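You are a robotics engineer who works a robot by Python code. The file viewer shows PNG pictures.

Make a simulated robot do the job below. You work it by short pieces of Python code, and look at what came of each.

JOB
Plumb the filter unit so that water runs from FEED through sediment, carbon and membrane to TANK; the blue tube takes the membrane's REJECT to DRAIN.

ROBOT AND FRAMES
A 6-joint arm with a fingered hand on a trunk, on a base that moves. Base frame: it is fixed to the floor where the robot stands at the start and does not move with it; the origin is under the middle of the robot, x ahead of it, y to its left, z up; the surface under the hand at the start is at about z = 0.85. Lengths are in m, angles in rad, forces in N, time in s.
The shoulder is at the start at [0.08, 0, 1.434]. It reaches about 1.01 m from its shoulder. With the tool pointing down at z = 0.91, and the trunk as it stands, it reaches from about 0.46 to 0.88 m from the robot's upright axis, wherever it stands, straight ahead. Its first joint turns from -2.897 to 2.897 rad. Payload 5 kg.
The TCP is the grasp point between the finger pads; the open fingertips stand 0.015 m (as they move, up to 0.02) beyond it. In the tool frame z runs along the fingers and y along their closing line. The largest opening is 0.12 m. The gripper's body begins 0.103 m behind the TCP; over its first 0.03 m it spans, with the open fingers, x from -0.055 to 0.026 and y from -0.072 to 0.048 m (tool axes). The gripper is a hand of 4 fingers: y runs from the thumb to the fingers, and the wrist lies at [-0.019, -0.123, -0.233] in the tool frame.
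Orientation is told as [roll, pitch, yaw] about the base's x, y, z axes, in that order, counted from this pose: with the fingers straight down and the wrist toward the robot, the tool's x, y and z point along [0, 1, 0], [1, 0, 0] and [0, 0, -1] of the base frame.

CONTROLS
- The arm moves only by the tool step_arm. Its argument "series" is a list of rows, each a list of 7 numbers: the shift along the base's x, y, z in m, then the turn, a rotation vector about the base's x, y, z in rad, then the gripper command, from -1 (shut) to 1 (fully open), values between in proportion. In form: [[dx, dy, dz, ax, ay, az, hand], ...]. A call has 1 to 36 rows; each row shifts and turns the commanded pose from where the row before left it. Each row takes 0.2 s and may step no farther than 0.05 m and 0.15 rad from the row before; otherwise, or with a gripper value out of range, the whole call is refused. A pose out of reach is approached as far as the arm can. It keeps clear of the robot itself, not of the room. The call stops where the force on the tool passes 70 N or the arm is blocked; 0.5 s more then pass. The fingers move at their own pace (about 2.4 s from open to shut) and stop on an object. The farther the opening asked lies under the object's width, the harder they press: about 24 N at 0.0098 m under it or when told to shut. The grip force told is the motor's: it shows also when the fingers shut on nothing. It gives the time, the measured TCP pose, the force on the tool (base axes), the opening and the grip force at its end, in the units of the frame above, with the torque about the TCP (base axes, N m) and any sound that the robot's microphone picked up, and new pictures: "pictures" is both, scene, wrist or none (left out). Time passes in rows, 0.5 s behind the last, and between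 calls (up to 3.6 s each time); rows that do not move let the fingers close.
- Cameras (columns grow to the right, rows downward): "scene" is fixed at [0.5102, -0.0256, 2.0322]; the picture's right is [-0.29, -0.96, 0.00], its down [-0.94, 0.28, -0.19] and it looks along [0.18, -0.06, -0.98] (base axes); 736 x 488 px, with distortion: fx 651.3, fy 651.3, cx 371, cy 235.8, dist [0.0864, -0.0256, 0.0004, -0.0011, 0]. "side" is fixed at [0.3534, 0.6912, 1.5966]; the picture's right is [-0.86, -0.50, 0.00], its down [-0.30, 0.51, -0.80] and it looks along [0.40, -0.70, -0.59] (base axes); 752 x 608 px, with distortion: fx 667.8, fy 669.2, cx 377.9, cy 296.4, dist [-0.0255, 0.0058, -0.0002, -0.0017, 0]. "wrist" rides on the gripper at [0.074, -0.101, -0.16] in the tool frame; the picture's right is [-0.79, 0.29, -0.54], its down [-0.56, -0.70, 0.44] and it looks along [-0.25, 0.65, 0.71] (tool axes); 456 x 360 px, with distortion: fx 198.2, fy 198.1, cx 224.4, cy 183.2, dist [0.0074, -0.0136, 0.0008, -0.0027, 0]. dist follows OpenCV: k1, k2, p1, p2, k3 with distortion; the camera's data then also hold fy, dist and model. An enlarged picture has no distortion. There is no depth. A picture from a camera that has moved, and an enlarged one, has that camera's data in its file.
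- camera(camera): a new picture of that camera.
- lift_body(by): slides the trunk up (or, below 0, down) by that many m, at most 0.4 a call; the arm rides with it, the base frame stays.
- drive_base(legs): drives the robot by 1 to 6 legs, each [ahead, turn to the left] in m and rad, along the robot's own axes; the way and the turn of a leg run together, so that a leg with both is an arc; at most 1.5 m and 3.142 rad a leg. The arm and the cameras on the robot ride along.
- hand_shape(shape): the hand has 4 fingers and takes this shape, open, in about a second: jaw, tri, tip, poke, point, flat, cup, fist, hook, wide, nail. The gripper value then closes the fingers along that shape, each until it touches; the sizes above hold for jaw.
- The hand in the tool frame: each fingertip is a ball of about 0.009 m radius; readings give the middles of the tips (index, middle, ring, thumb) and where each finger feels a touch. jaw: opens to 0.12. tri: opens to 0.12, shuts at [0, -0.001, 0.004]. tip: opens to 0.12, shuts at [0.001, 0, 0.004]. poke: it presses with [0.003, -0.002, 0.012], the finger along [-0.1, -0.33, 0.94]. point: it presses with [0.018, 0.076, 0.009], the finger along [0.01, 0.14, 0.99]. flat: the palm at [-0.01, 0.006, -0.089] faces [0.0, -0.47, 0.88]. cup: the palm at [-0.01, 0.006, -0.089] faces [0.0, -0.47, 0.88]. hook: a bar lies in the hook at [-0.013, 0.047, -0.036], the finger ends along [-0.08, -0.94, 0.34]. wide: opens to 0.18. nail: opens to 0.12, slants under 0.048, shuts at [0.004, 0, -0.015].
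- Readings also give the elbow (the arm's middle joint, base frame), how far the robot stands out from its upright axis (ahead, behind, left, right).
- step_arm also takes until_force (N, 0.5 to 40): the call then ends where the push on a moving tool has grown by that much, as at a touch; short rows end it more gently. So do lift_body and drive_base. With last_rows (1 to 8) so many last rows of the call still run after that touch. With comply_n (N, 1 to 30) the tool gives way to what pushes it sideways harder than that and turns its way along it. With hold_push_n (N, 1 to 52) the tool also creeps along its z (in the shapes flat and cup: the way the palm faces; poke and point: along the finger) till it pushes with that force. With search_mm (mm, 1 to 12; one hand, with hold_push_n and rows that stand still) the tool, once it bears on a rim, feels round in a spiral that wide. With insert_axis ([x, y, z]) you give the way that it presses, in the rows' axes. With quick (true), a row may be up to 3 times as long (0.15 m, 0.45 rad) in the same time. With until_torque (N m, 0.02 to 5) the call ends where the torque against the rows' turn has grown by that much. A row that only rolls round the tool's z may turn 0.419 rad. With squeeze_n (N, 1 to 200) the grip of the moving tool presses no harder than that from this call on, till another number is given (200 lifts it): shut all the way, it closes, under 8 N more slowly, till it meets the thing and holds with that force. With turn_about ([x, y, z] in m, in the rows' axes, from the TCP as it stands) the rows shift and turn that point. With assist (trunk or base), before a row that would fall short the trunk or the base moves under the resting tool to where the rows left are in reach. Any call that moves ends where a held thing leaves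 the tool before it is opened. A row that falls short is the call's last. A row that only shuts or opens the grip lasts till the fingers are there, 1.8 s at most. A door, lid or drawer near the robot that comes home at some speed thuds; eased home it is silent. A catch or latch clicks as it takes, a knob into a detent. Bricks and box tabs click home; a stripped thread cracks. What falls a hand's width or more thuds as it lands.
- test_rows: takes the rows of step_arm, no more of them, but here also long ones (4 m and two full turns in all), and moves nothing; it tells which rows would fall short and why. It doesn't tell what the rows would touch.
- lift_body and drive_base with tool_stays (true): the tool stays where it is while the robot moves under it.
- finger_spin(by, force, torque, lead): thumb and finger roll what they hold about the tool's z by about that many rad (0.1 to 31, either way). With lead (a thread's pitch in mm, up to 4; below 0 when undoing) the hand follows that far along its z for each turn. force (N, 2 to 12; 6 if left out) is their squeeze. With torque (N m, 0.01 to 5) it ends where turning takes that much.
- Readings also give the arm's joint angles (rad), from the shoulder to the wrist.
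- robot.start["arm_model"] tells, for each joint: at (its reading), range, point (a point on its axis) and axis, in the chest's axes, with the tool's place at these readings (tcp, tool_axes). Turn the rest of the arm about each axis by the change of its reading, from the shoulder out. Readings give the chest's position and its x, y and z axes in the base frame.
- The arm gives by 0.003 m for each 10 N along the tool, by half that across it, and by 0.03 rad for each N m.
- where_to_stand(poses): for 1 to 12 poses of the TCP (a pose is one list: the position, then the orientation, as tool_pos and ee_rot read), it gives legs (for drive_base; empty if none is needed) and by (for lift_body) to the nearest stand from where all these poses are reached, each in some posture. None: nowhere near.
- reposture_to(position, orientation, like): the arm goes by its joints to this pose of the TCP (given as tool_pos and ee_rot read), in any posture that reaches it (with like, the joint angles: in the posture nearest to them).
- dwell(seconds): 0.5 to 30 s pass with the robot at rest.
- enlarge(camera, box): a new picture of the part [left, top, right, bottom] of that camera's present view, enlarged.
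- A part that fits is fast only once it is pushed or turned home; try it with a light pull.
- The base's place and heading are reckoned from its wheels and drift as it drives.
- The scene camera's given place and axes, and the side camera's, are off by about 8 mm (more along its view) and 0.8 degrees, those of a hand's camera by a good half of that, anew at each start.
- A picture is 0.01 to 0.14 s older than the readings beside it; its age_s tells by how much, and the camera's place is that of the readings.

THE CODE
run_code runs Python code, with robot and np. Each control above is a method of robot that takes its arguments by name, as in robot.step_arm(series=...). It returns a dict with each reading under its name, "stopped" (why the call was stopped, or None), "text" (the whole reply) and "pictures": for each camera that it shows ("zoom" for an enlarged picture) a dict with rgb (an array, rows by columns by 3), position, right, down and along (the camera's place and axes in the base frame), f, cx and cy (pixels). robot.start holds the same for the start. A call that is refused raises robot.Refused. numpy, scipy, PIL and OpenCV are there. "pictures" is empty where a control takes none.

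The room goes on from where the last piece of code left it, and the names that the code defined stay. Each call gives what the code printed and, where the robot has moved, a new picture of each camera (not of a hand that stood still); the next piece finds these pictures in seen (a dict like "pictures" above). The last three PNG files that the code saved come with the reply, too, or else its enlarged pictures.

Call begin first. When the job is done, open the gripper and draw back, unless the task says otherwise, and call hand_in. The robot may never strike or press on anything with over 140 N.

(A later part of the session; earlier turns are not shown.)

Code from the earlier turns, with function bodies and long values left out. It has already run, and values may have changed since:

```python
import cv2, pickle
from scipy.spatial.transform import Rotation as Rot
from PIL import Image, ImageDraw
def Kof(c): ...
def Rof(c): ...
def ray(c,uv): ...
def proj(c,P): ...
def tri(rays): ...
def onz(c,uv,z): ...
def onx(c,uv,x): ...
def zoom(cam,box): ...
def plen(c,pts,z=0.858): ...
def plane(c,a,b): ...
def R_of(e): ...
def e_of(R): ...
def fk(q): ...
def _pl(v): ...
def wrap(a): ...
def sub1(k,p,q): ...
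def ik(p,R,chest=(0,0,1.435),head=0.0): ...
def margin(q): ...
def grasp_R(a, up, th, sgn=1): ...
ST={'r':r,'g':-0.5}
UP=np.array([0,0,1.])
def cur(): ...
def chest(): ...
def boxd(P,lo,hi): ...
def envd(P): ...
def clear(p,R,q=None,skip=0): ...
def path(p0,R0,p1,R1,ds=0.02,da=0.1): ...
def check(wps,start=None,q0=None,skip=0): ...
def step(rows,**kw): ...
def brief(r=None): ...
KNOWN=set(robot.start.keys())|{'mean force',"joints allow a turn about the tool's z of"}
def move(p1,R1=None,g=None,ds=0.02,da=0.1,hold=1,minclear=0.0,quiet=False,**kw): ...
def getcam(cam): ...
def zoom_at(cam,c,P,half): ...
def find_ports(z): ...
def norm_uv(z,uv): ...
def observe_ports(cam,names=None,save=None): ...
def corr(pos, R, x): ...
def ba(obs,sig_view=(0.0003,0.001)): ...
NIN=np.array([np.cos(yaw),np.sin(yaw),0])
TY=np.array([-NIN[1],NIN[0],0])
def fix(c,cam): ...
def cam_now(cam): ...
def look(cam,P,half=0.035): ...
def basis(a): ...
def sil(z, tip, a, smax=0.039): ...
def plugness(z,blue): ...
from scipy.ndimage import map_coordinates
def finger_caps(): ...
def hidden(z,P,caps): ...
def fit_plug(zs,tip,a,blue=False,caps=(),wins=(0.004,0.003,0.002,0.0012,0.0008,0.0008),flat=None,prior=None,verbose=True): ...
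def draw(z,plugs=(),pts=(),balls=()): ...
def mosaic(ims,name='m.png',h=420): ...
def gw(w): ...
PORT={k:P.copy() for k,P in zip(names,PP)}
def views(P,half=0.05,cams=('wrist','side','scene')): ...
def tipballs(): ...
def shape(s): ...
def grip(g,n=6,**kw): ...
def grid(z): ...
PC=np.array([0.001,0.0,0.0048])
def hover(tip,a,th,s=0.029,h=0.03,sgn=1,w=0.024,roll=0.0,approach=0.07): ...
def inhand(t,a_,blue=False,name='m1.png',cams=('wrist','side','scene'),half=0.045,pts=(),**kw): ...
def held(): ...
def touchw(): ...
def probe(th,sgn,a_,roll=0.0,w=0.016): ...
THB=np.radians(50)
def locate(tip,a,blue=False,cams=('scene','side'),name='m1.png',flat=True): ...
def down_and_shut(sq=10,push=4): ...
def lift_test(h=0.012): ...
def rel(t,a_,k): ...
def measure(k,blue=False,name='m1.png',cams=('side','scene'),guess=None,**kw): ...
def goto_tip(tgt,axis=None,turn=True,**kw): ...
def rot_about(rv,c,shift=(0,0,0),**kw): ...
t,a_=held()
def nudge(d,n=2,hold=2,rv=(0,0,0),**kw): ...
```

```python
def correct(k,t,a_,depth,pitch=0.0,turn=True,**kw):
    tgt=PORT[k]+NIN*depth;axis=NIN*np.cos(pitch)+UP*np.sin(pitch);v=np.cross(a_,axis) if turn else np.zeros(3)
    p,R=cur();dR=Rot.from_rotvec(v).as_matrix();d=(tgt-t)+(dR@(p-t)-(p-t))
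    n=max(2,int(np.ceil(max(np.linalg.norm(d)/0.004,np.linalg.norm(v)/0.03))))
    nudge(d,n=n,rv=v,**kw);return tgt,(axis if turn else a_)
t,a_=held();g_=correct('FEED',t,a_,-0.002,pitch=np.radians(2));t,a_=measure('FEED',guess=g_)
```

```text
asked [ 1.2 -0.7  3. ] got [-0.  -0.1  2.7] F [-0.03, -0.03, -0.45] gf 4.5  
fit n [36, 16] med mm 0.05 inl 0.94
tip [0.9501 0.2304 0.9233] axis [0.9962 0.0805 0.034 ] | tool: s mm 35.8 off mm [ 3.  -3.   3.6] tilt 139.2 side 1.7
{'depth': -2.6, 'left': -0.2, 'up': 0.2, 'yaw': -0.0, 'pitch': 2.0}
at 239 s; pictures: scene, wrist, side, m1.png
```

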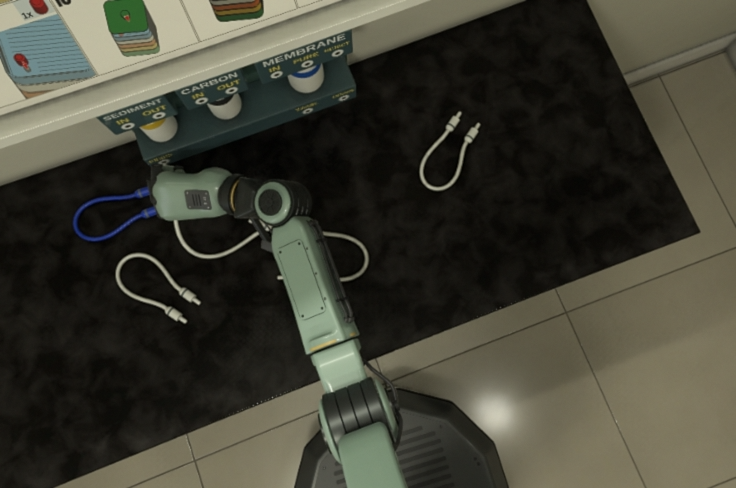

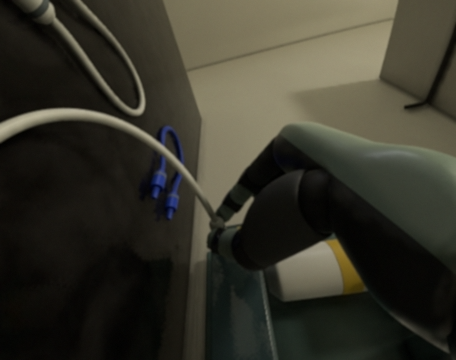

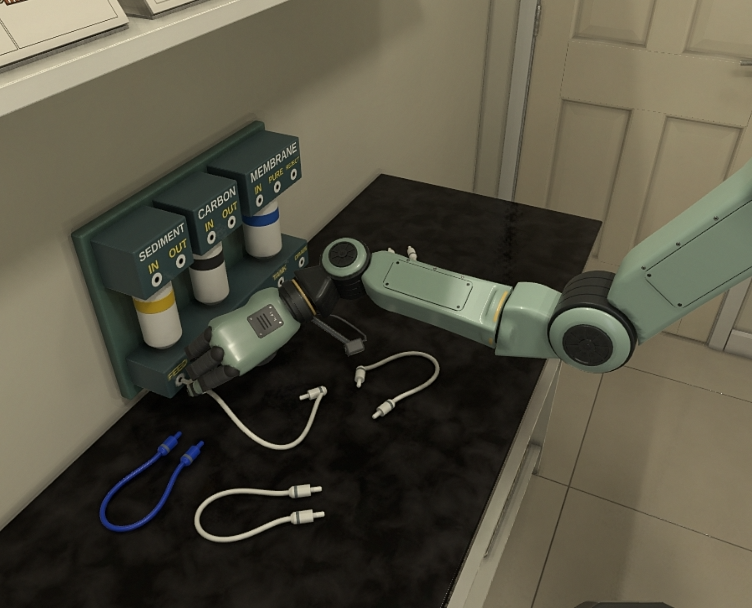

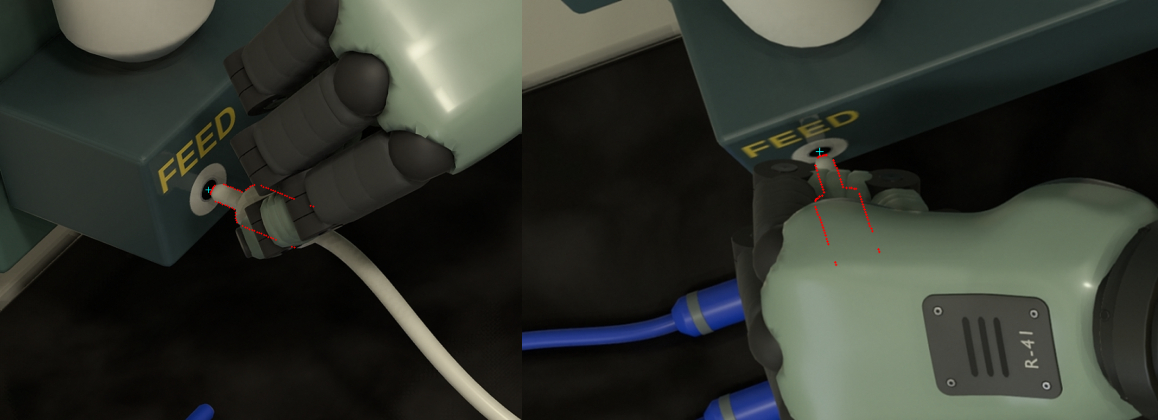

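```python
def snap(k,name='m1.png',half=0.03,cams=('side','scene'),plugs=()):
    zs=views(PORT[k]-NIN*0.012,half,cams);mosaic([draw(z,plugs,pts=[PORT[k]]) for z in zs],name,520);return zs
r=nudge(NIN*0.008,n=8,until_force=2.5);brief();zs=snap('FEED')
```

```text
asked [8. 0. 0.] got [ 8.2 -0.7  0.4] F [-2.2, 0.06, -1.07] gf 5.6 stopped in row 10: the force on the tool changed by as much as was asked; the commanded pose now lies on the row's line, as far along as the tool got 
t 241.2 pos [0.9199, 0.2271, 0.9319] rot [-0.74, -0.343, 1.631] F [-2.2, 0.06, -1.07] T [0.05, -0.02, 0.0] w 0.0073 gf 5.6 stop stopped in row 10: the force on the tool changed by as much as was asked; the commanded pose now lies on the row's line, as far along as the tool got {'touch': [[0.0034, 0.0066, 0.0055], None, None, [0.0025, -0.0086, 0.0056]], 'stopped in row 10': "the force on the tool changed by as much as was asked; the commanded pose now lies on the row's line, as far along as the tool got"}
at 241 s; pictures: scene, wrist, side, m1.png
```

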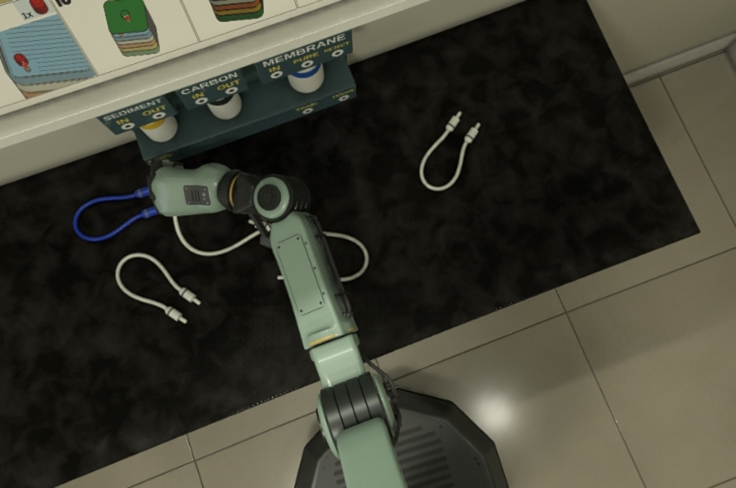

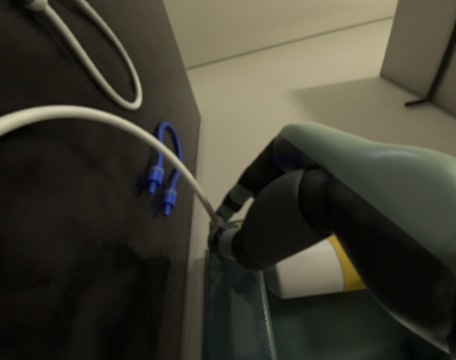

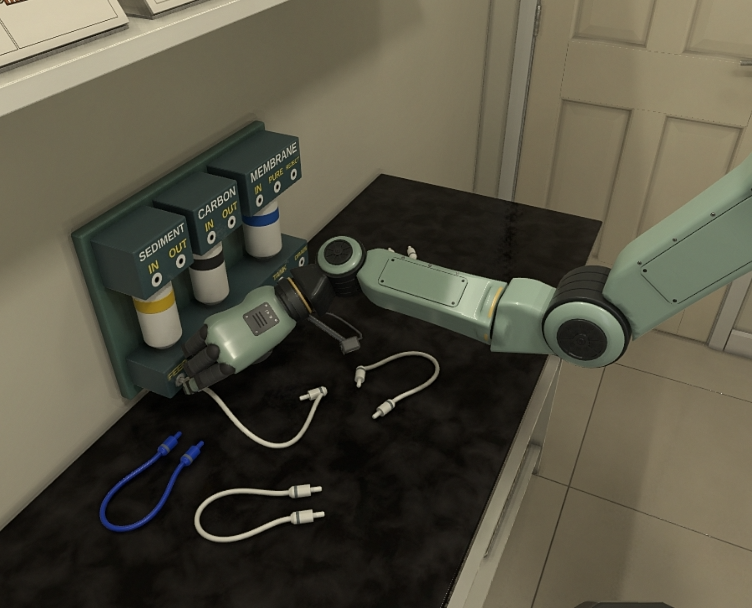

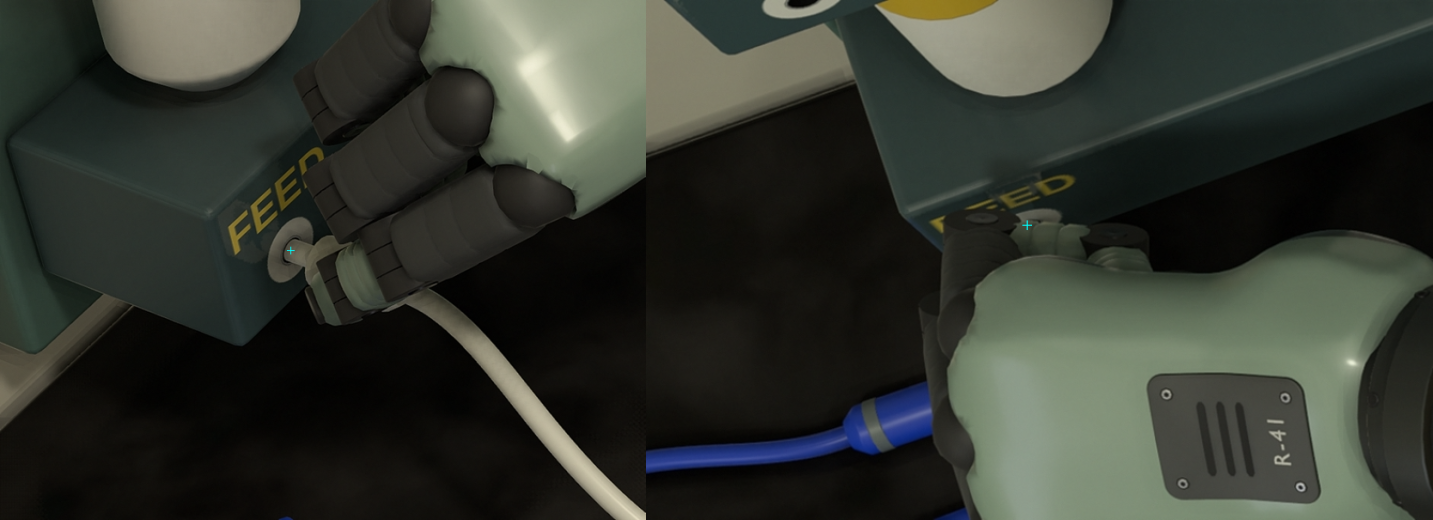

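```python
def depth_est(k,blue=False,zs=None,cams=('side',),rng=(-0.004,0.017),name='m1.png'):
    # plug taken as coaxial with the port: slide it along the axis for the best edge match
    zs=zs or views(PORT[k]-NIN*0.012,0.02,cams);best=[]
    caps=finger_caps()
    for d in np.arange(rng[0],rng[1],0.0001):
        sc=0
        for z in zs:
            if 'L' not in z: z['L']=plugness(z,blue)
            L=z['L'];tip=PORT[k]+NIN*d;v=tip-z['position'];v/=np.linalg.norm(v);n=np.cross(NIN,v);n/=np.linalg.norm(n);m=np.cross(n,NIN);ap=NIN-v*(NIN@v);m*=np.sign(m@ap)
            ang=np.linspace(-1.3,1.3,27);rad=np.outer(np.cos(ang),m)+np.outer(np.sin(ang),n);P=tip-NIN*0.015+rad*0.0075
            a_=proj(z,P-NIN*0.0004);b_=proj(z,P+NIN*0.0004)
            sc+=np.clip(map_coordinates(L,[a_[:,1],a_[:,0]],order=1)-map_coordinates(L,[b_[:,1],b_[:,0]],order=1),-20,30).mean()
        best.append((sc,d))
    sc,d=max(best);mosaic([draw(z,[(PORT[k]+NIN*d,NIN)]) for z in zs],name,520);print('depth est',round(d*1e3,1),'score',round(sc,1));return d
depth_est('FEED')
for i in range(3):
    r=nudge(NIN*0.0015,n=2,hold=3);print(r.get('touch'),r['width']);depth_est('FEED',name='m2.png')
    if r['mean force'][0]<-6 or r['stopped']: break
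```

```text
depth est 16.9 score 25.4
asked [ 1.5 -0.   0. ] got [ 0.6 -0.3  1.2] F [-3.09, -0.06, -0.03] gf 9.5  
[[0.0027, 0.006, 0.0064], None, None, [0.002, -0.0076, 0.0053]] 0.0074
depth est 16.9 score 25.0
asked [ 1.5 -0.   0. ] got [ 0.7  0.4 -0.8] F [-4.3, -0.49, -0.17] gf 9.0  
[[0.0021, 0.0058, 0.0056], None, None, [0.0005, -0.0077, 0.0037]] 0.0086
depth est 16.9 score 25.0
asked [ 1.5 -0.   0. ] got [ 2.6 -0.6 -0.4] F [-3.25, -0.02, -0.11] gf 9.8  
[[0.0018, 0.0063, 0.0057], None, None, [0.0014, -0.0079, 0.0036]] 0.0086
depth est 16.9 score 24.6
at 245 s; pictures: scene, wrist, side, m1.png, m2.png
```

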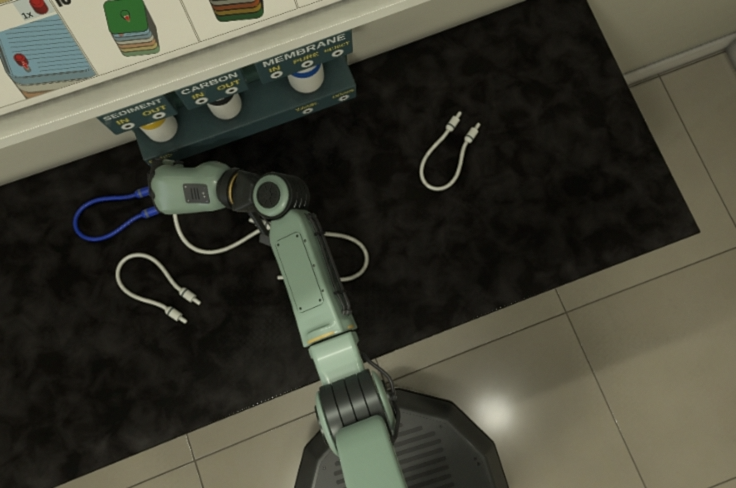

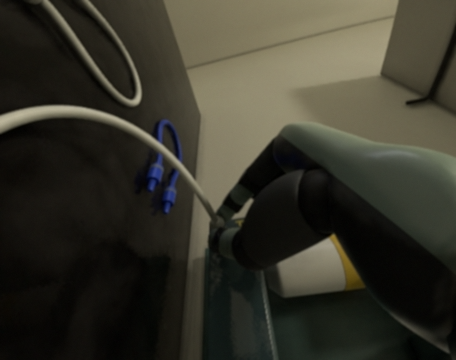

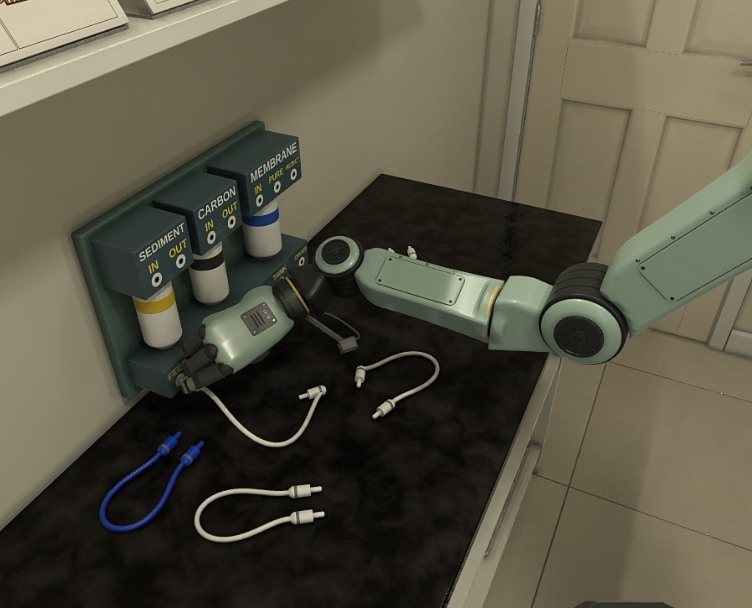

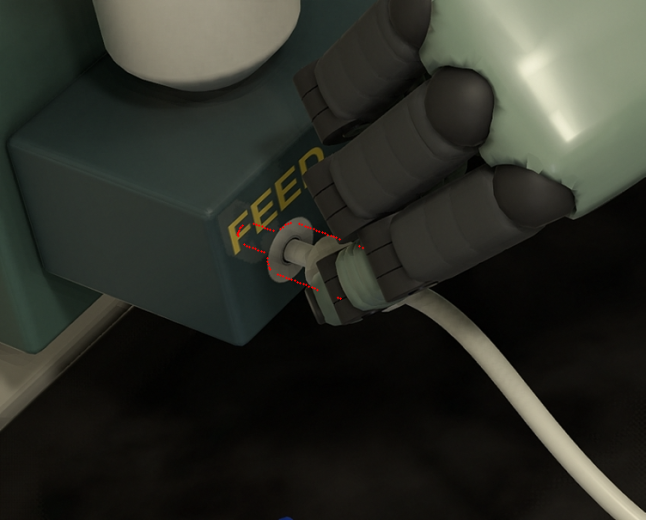

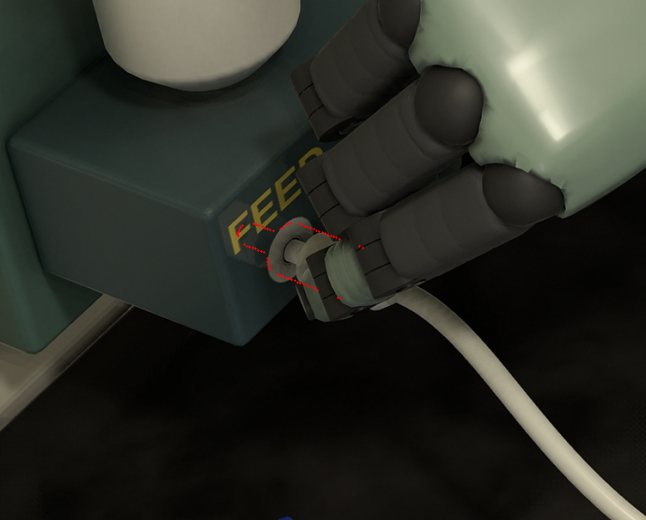

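```python
ims=[]
for i in range(6):
    r=nudge(NIN*0.0015,n=2,hold=3);print(r.get('touch'),r['width'],[k for k in r if k not in KNOWN]);z=look('side',PORT['FEED']-NIN*0.012,0.02);ims.append(z['rgb'][180:420,230:530])
    if r['mean force'][0]<-11 or r['stopped']: break
mosaic(ims,'m1.png',300);print(r['text'])
```

```text
asked [ 1.5 -0.   0. ] got [0.5 0.7 0.1] F [-3.28, 0.2, 0.18] gf 8.9  
[[0.0018, 0.0061, 0.0057], None, None, [0.001, -0.0081, 0.0036]] 0.0086 ['touch']
asked [ 1.5 -0.   0. ] got [0.2 0.2 0.6] F [-4.62, -0.56, 0.24] gf 8.8  
[[0.0018, 0.0062, 0.0062], None, None, [0.0006, -0.0082, 0.0042]] 0.0087 ['touch']
asked [ 1.5 -0.   0. ] got [ 1.7  0.1 -0.1] F [-6.59, -0.61, 0.56] gf 8.6  
[[0.0017, 0.0062, 0.006], None, None, [0.0019, -0.0078, 0.0033]] 0.0089 ['touch']
asked [ 1.5 -0.   0. ] got [-0.3 -0.1  0.2] F [-8.24, -1.08, 0.41] gf 8.6  
[[0.0028, 0.006, 0.0059], None, None, [0.0015, -0.0084, 0.0049]] 0.009 ['touch']
asked [ 1.5 -0.   0. ] got [2.  0.8 0.4] F [-8.47, -1.15, 0.76] gf 9.0  
[[0.0027, 0.0066, 0.005], None, None, [0.002, -0.0082, 0.0046]] 0.0091 ['touch']
asked [ 1.5 -0.   0. ] got [ 3.5 -0.9  1.5] F [-4.45, -1.1, 2.92] gf 8.5  
[[0.0037, 0.0057, 0.0065], None, None, [0.0004, -0.0066, 0.0058]] 0.0093 ['touch']
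time: 251.7
tool_pos: [0.9313, 0.2283, 0.9346]
ee_rot: [-0.739, -0.347, 1.632]
wrist_force: [-4.3, -1.6, 2.8]
mean force: [-4.45, -1.1, 2.92]
torque: [-0.02, 0.01, 0.01]
width: 0.0093
gripper_force: 8.5
shape: tip
fingertips: [[0.0019, 0.0112, 0.0057], [-0.0114, -0.0026, -0.0694], [-0.0328, -0.0052, -0.0776], [-0.0012, -0.0133, 0.0019]]
touch: [[0.0037, 0.0057, 0.0065], -, -, [0.0004, -0.0066, 0.0058]]
joint angles: [-0.068, 0.538, 0.0, 1.033, 1.136, -0.995, -2.066]
elbow: [0.4615, 0.0199, 1.1064]
joints allow a turn about the tool's z of: [1.047, -1.571]
trunk travel left (down, up): [-0.714, 0.126]
robot x, y, heading: [0.142, -0.0003, 0.005]
stands out: [0.813, 0.296, 0.338, 0.338]
chest position: [0.1373, -0.0003, 1.4336]
chest axes: [[1.0, 0.0018, 0.0008], [-0.0018, 1.0, 0.0002], [-0.0008, -0.0002, 1.0]]
at 252 s; pictures: scene, wrist, side
```

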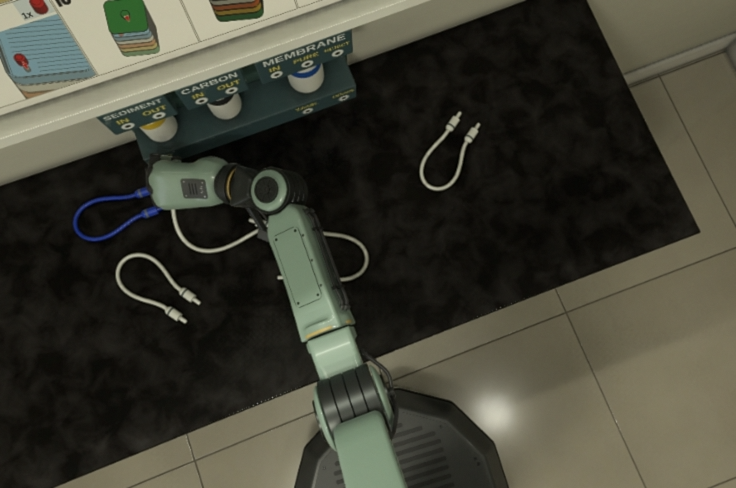

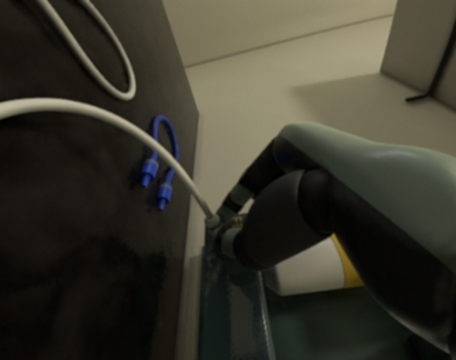

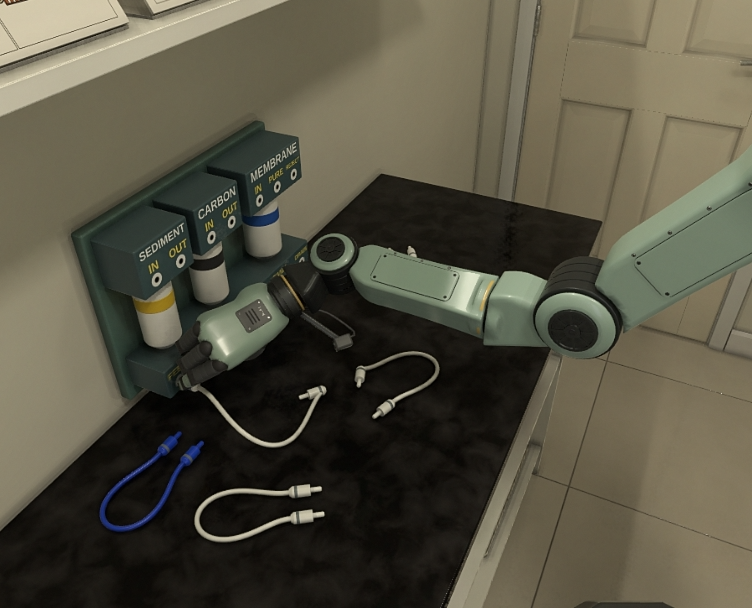

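```python
nudge(-NIN*0.0012,n=1,hold=1)
r=grip(gw(0.024),n=4);brief()
p,R=cur();move(p-R[:,2]*0.04+UP*0.02,ds=0.008,hold=2)
t,a_=PORT['FEED']+NIN*0.011,NIN
zs=views(PORT['FEED']-NIN*0.012,0.02,('side','scene'));mosaic([draw(z,[(t,a_)]) for z in zs],'m2.png',600)
```

```text
asked [-1.2  0.  -0. ] got [-0.1 -0.1  0.3] F [-3.7, -1.7, 3.8] gf 8.8  
t 254.4 pos [0.9308, 0.229, 0.934] rot [-0.74, -0.344, 1.631] F [-0.54, -0.46, 1.81] T [0.0, -0.02, -0.02] w 0.0223 gf 0.0 stop None {}
err mm [ 0.  -0.8 -1.4] deg [0.05 0.06 0.13] | t 256.4 pos [0.9045, 0.2166, 0.9804] rot [-0.739, -0.345, 1.633] F [-0.22, 0.18, 0.23] T [0.01, 0.03, 0.0] w 0.0223 gf 0.0 stop None {}
at 256 s; pictures: scene, wrist, side, m2.png
```

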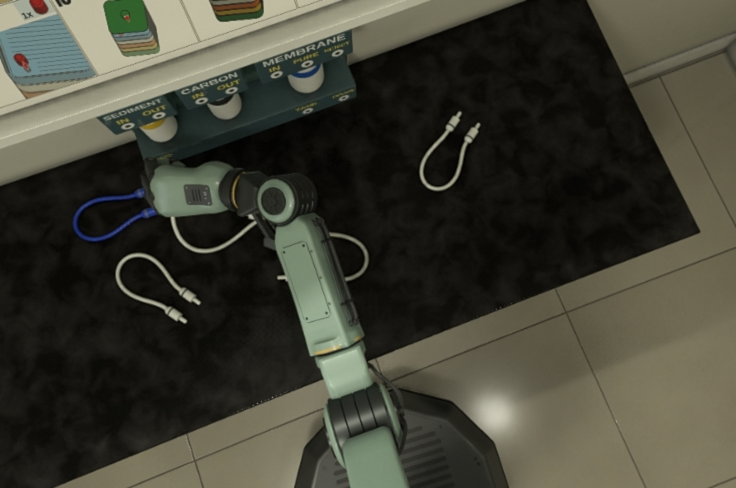

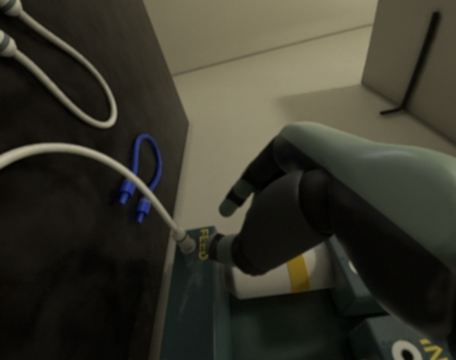

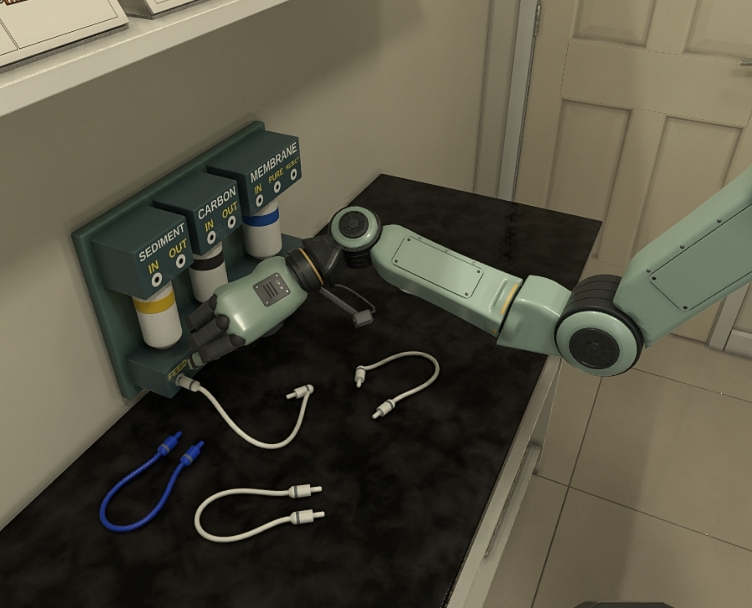

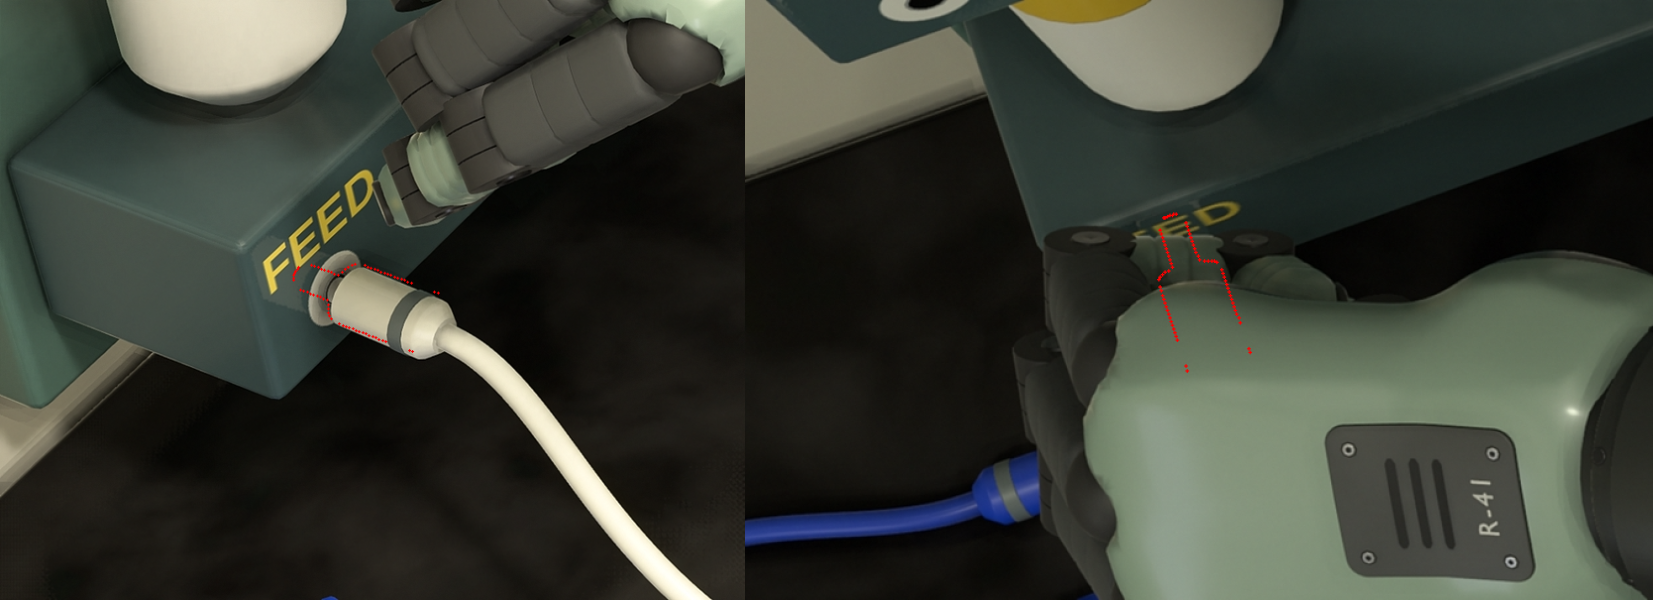

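```python
OFF=np.array([0,0.001,0.001])   # camera frame -> tool readings, as seen so far
def RBr(roll=0.25,th=THB): return grasp_R(NIN,Rot.from_rotvec(NIN*roll).apply(UP),th,-1)
k='FEED';Rg=RBr(0.25);G=PORT[k]+NIN*(0.0105-0.0335)-UP*0.001+OFF;pg=G-Rg@PC
move(pg-Rg[:,2]*0.02+UP*0.012,Rg,ds=0.008,quiet=True);move(pg,Rg,ds=0.005,hold=2)
zs=views(PORT[k]-NIN*0.02,0.025,('side','scene','wrist'));mosaic([draw(z,balls=tipballs()) for z in zs],'m1.png')
r=grip(-1,n=7,squeeze_n=200);brief();print(r['fingertips'])
zs=views(PORT[k]-NIN*0.02,0.025,('side','scene','wrist'));mosaic([draw(z,balls=tipballs()) for z in zs],'m2.png')
```

```text
err mm [ 1.2 -0.7 -1.4] deg [-0.09 -0.25 -0.16] | t 259.5 pos [0.928, 0.2281, 0.9255] rot [-0.877, -0.248, 1.65] F [-0.14, 0.17, 0.14] T [0.01, -0.01, -0.01] w 0.0223 gf 0.1 stop None {}
t 261.6 pos [0.9279, 0.2283, 0.9251] rot [-0.877, -0.248, 1.65] F [0.43, 0.45, 0.19] T [-0.02, -0.02, 0.01] w 0.009 gf 23.8 stop None {'touch': [[0.0015, 0.0065, 0.0043], None, None, [-0.0007, -0.0074, 0.0013]]}
[[0.0027, 0.0128, 0.005], [-0.0115, -0.0038, -0.0694], [-0.0329, -0.0067, -0.0768], [-0.0003, -0.0138, 0.0024]]
at 262 s; pictures: scene, wrist, side, m1.png, m2.png
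```

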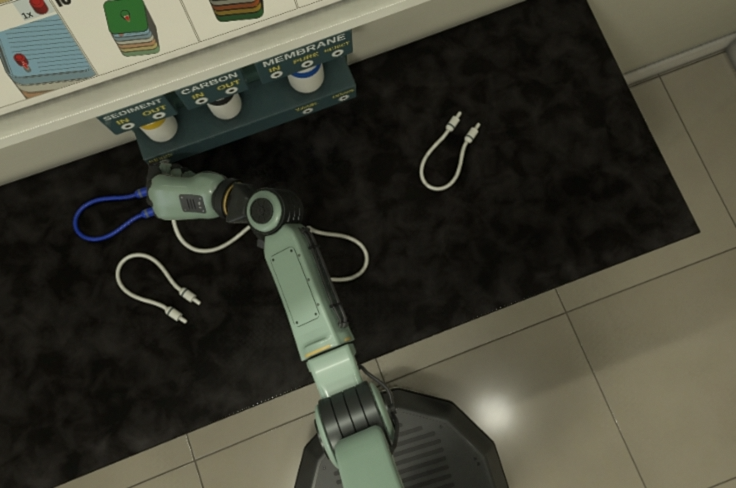

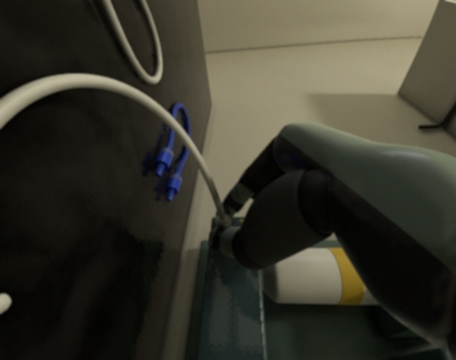

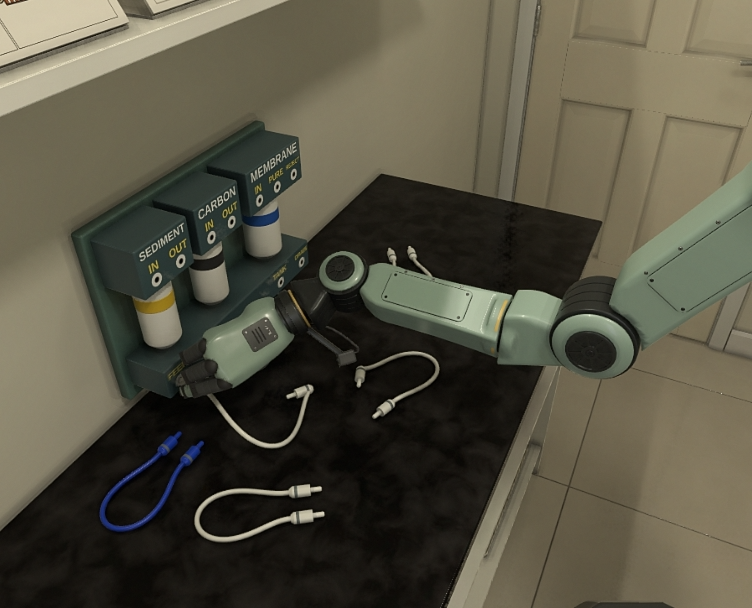

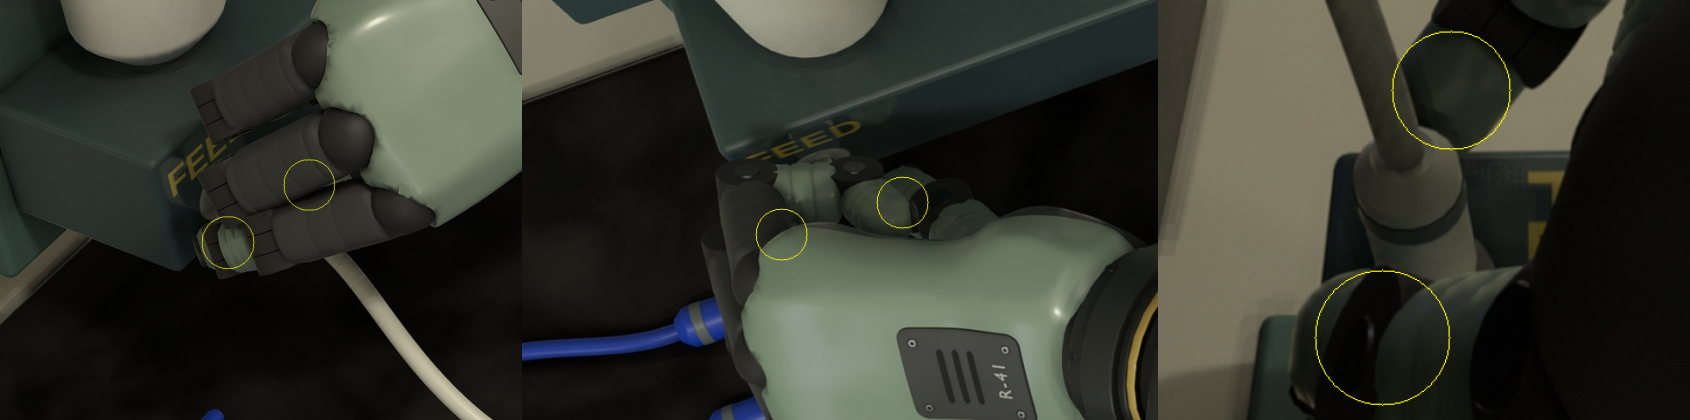

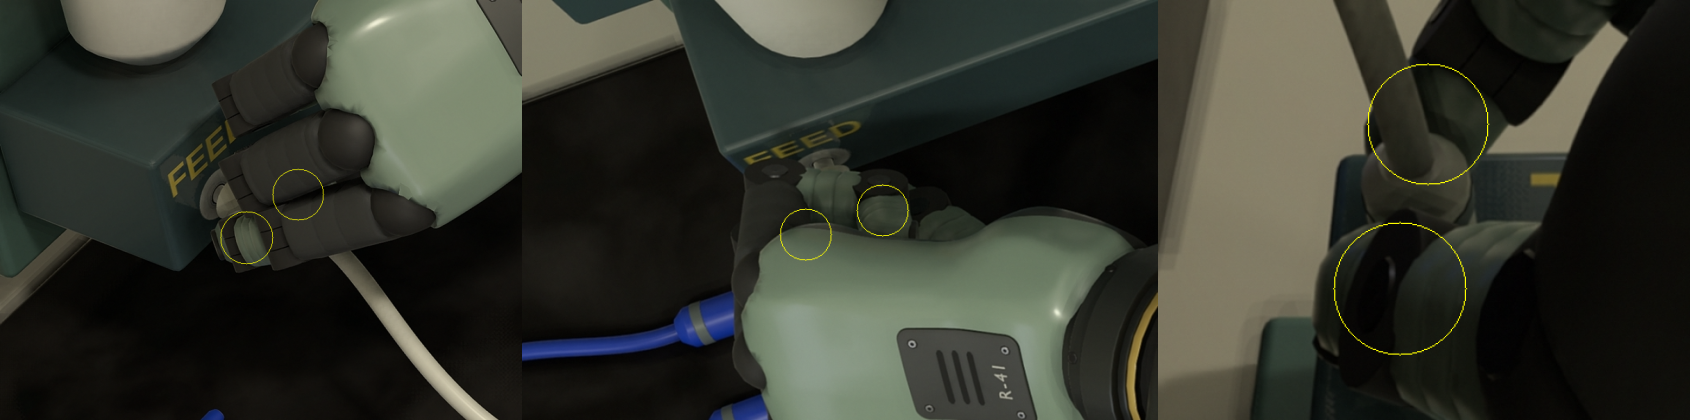

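```python
def push_steps(k,nmax=9,fmax=24,st=0.0015,name='m1.png'):
    ims=[]
    for i in range(nmax):
        r=nudge(NIN*st,n=1,hold=3);ex={a:b for a,b in r.items() if a not in KNOWN};print('   ',ex,r['width'])
        z=look('side',PORT[k]-NIN*0.012,0.02);ims.append(cv2.resize(z['rgb'][220:400,260:460],(400,360)))
        if -np.array(r['mean force'])@NIN>fmax or r['stopped'] or any('sound' in a or 'hear' in a for a in ex): break
    while len(ims)%4: ims.append(ims[0]*0)
    Image.fromarray(np.vstack([np.hstack(ims[i:i+4]) for i in range(0,len(ims),4)])).save(name);return r
r=push_steps('FEED',nmax=8);print(r['text'])
```

```text
asked [ 1.5 -0.   0. ] got [ 0.1 -0.  -0.1] F [0.14, 0.52, 0.23] gf 24.0  
    {'touch': [[0.0006, 0.0069, 0.0035], None, None, [-0.0004, -0.0069, 0.0021]]} 0.009
asked [ 1.5 -0.   0. ] got [ 0.2  1.1 -1.2] F [-3.79, -0.72, -0.17] gf 24.0  
    {'touch': [[0.001, 0.0072, 0.0042], None, None, [0.0002, -0.0071, 0.0023]]} 0.0091
asked [ 1.5 -0.   0. ] got [0.2 0.1 0.2] F [-6.56, -1.09, 0.09] gf 23.9  
    {'touch': [[0.0009, 0.0065, 0.0044], None, None, [-0.0004, -0.0066, 0.0021]]} 0.0092
asked [ 1.5 -0.   0. ] got [ 0.3  0.1 -0.2] F [-8.13, -0.83, 0.13] gf 23.3  
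    {'touch': [[0.0005, 0.0067, 0.0043], None, None, [0.0001, -0.0072, 0.0011]]} 0.0093
asked [ 1.5 -0.   0. ] got [ 1.5 -0.   1.7] F [-10.41, -1.18, -0.07] gf 24.4  
    {'touch': [[0.0009, 0.0067, 0.0044], None, None, [-0.0001, -0.0072, 0.0024]]} 0.0093
asked [ 1.5 -0.   0. ] got [ 0.4 -0.8 -0.3] F [-12.53, -1.93, 0.4] gf 23.9  
    {'touch': [[0.0007, 0.0066, 0.0036], None, None, [-0.0002, -0.007, 0.0023]]} 0.0092
asked [ 1.5 -0.   0. ] got [ 0.3 -0.  -0.2] F [-14.12, -1.55, 0.88] gf 23.7  
    {'touch': [[0.0008, 0.0067, 0.0038], None, None, [0.0002, -0.0067, 0.0017]]} 0.0092
asked [ 1.5 -0.   0. ] got [2.6 0.9 0.5] F [-10.62, -1.98, 0.53] gf 23.9  
    {'touch': [[0.0007, 0.0071, 0.0037], None, None, [-0.0002, -0.0069, 0.0015]], 'heard': 'snap'} 0.0092
time: 268.8
tool_pos: [0.9334, 0.23, 0.9255]
ee_rot: [-0.875, -0.247, 1.652]
wrist_force: [-11.0, -1.3, 1.2]
mean force: [-10.62, -1.98, 0.53]
torque: [0.02, 0.0, -0.01]
width: 0.0092
gripper_force: 23.9
shape: tip
fingertips: [[0.0027, 0.0128, 0.005], [-0.0111, -0.0021, -0.0694], [-0.0334, -0.0053, -0.078], [0.0013, -0.014, 0.0033]]
touch: [[0.0007, 0.0071, 0.0037], -, -, [-0.0002, -0.0069, 0.0015]]
joint angles: [-0.099, 0.492, 0.0, 1.075, 1.108, -0.892, -2.185]
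elbow: [0.4464, 0.0247, 1.0973]
joints allow a turn about the tool's z of: [1.047, -1.745]
trunk travel left (down, up): [-0.714, 0.126]
robot x, y, heading: [0.142, -0.0003, 0.005]
stands out: [0.815, 0.296, 0.338, 0.338]
chest position: [0.1366, 0.0004, 1.4338]
chest axes: [[1.0, 0.0017, 0.0013], [-0.0017, 1.0, 0.0002], [-0.0013, -0.0002, 1.0]]
heard: snap
at 269 s; pictures: scene, wrist, side, m1.png
```

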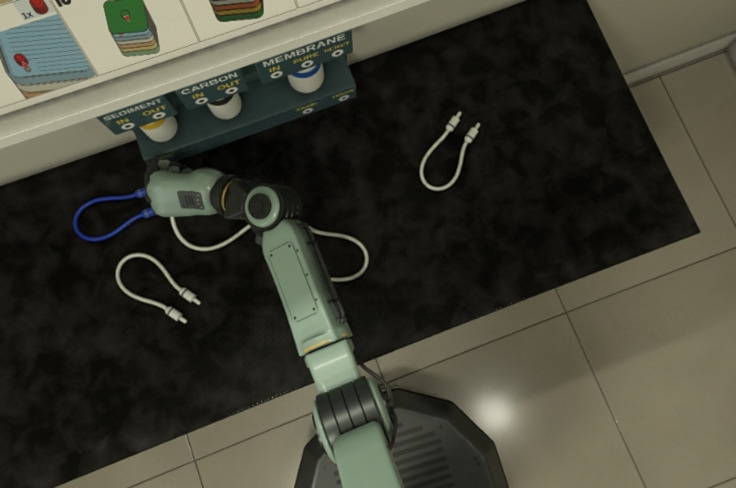

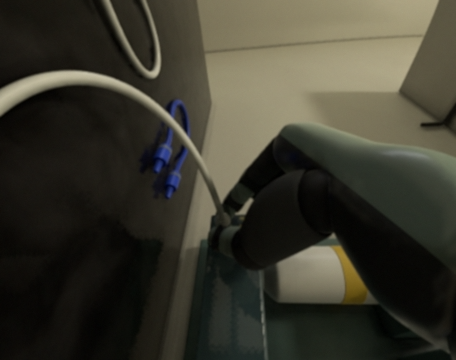

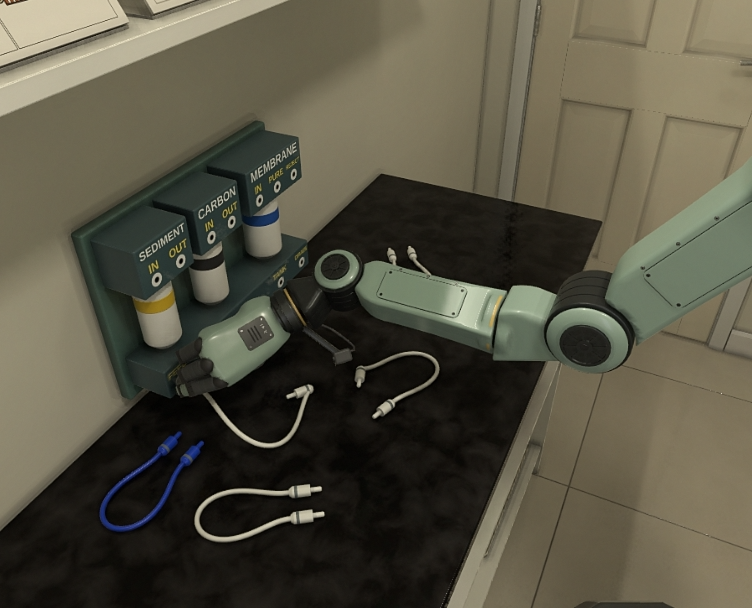

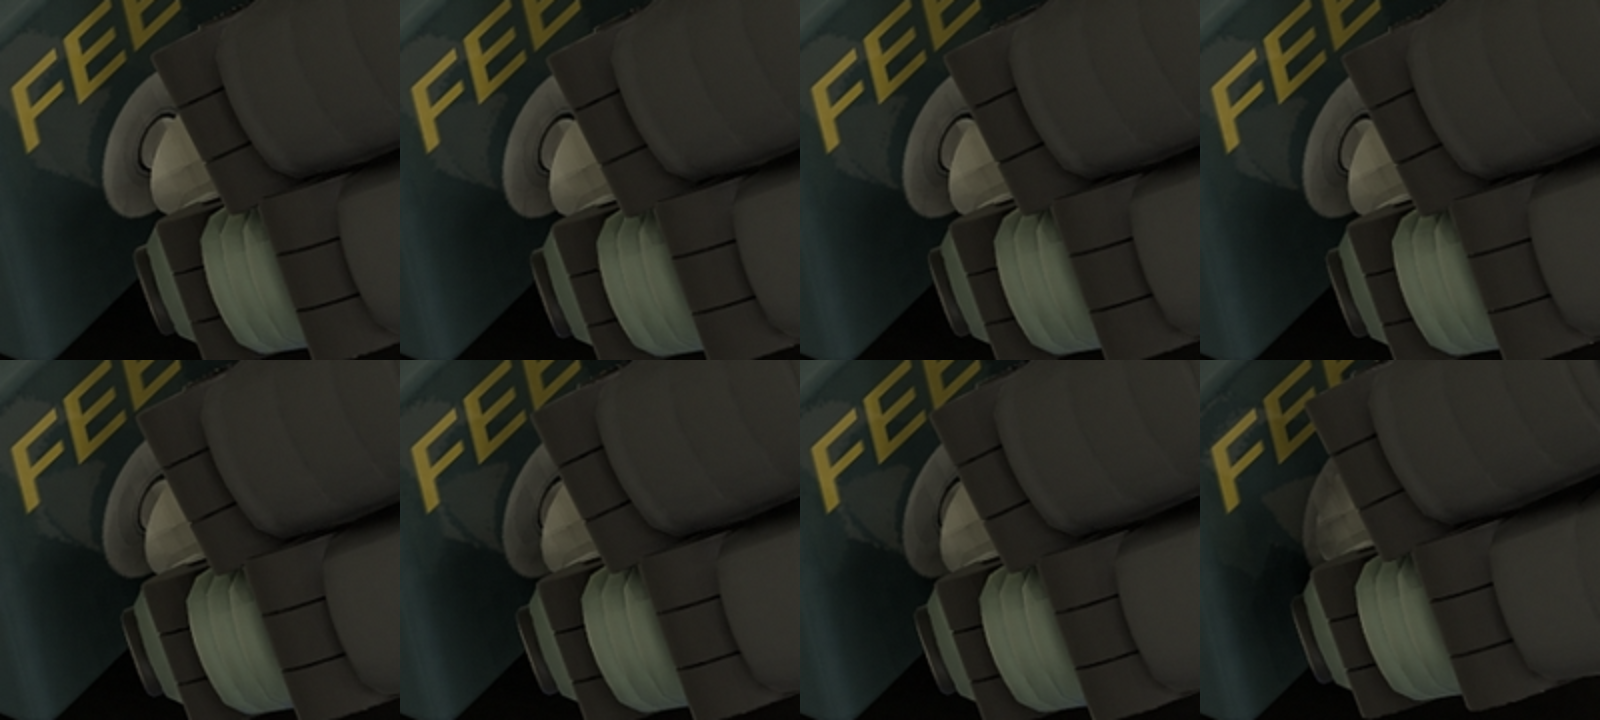

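```python
def fN(): return float(np.array(ST['r'].get('mean force',ST['r']['wrist_force']))@NIN)
def pull_test(f=3.5):
    for i in range(10):
        F=fN()
        if F>f: break
        nudge(-NIN*float(np.clip((f+0.5-F)/1800,0.0008,0.004)),n=2,hold=3)
    print('pull',round(fN(),1),ST['r'].get('heard'))
    nudge(NIN*max(fN(),0)/1800,n=1,hold=2)
def release(w=0.022,back=0.04,up=0.02):
    grip(gw(w),n=4);p,R=cur();move(p-R[:,2]*back+UP*up,ds=0.008,hold=2,quiet=True);brief()
def show_in(k,d=0.015,name='m2.png'):
    zs=views(PORT[k]-NIN*0.012,0.02,('side','scene'));mosaic([draw(z,[(PORT[k]+NIN*d,NIN)]) for z in zs],name,600)
pull_test();release();p,R=cur();move(p+np.array([-0.05,-0.10,0.05]),quiet=True);show_in('FEED')
```

```text
asked [-4. -0. -0.] got [-0.4 -0.4 -0.1] F [-3.36, 0.61, 0.91] gf 24.3  
asked [-4. -0. -0.] got [-0.4 -1.5 -0.7] F [3.67, 0.92, -0.1] gf 24.2  
pull 3.7 None
asked [ 2.1 -0.   0. ] got [0.2 0.1 0.2] F [0.45, 0.28, 0.3] gf 23.8  
t 275.8 pos [0.9042, 0.221, 0.969] rot [-0.877, -0.248, 1.65] F [0.14, -0.23, 0.01] T [0.02, 0.0, -0.01] w 0.0187 gf 0.1 stop None {}
at 278 s; pictures: scene, wrist, side, m2.png
```

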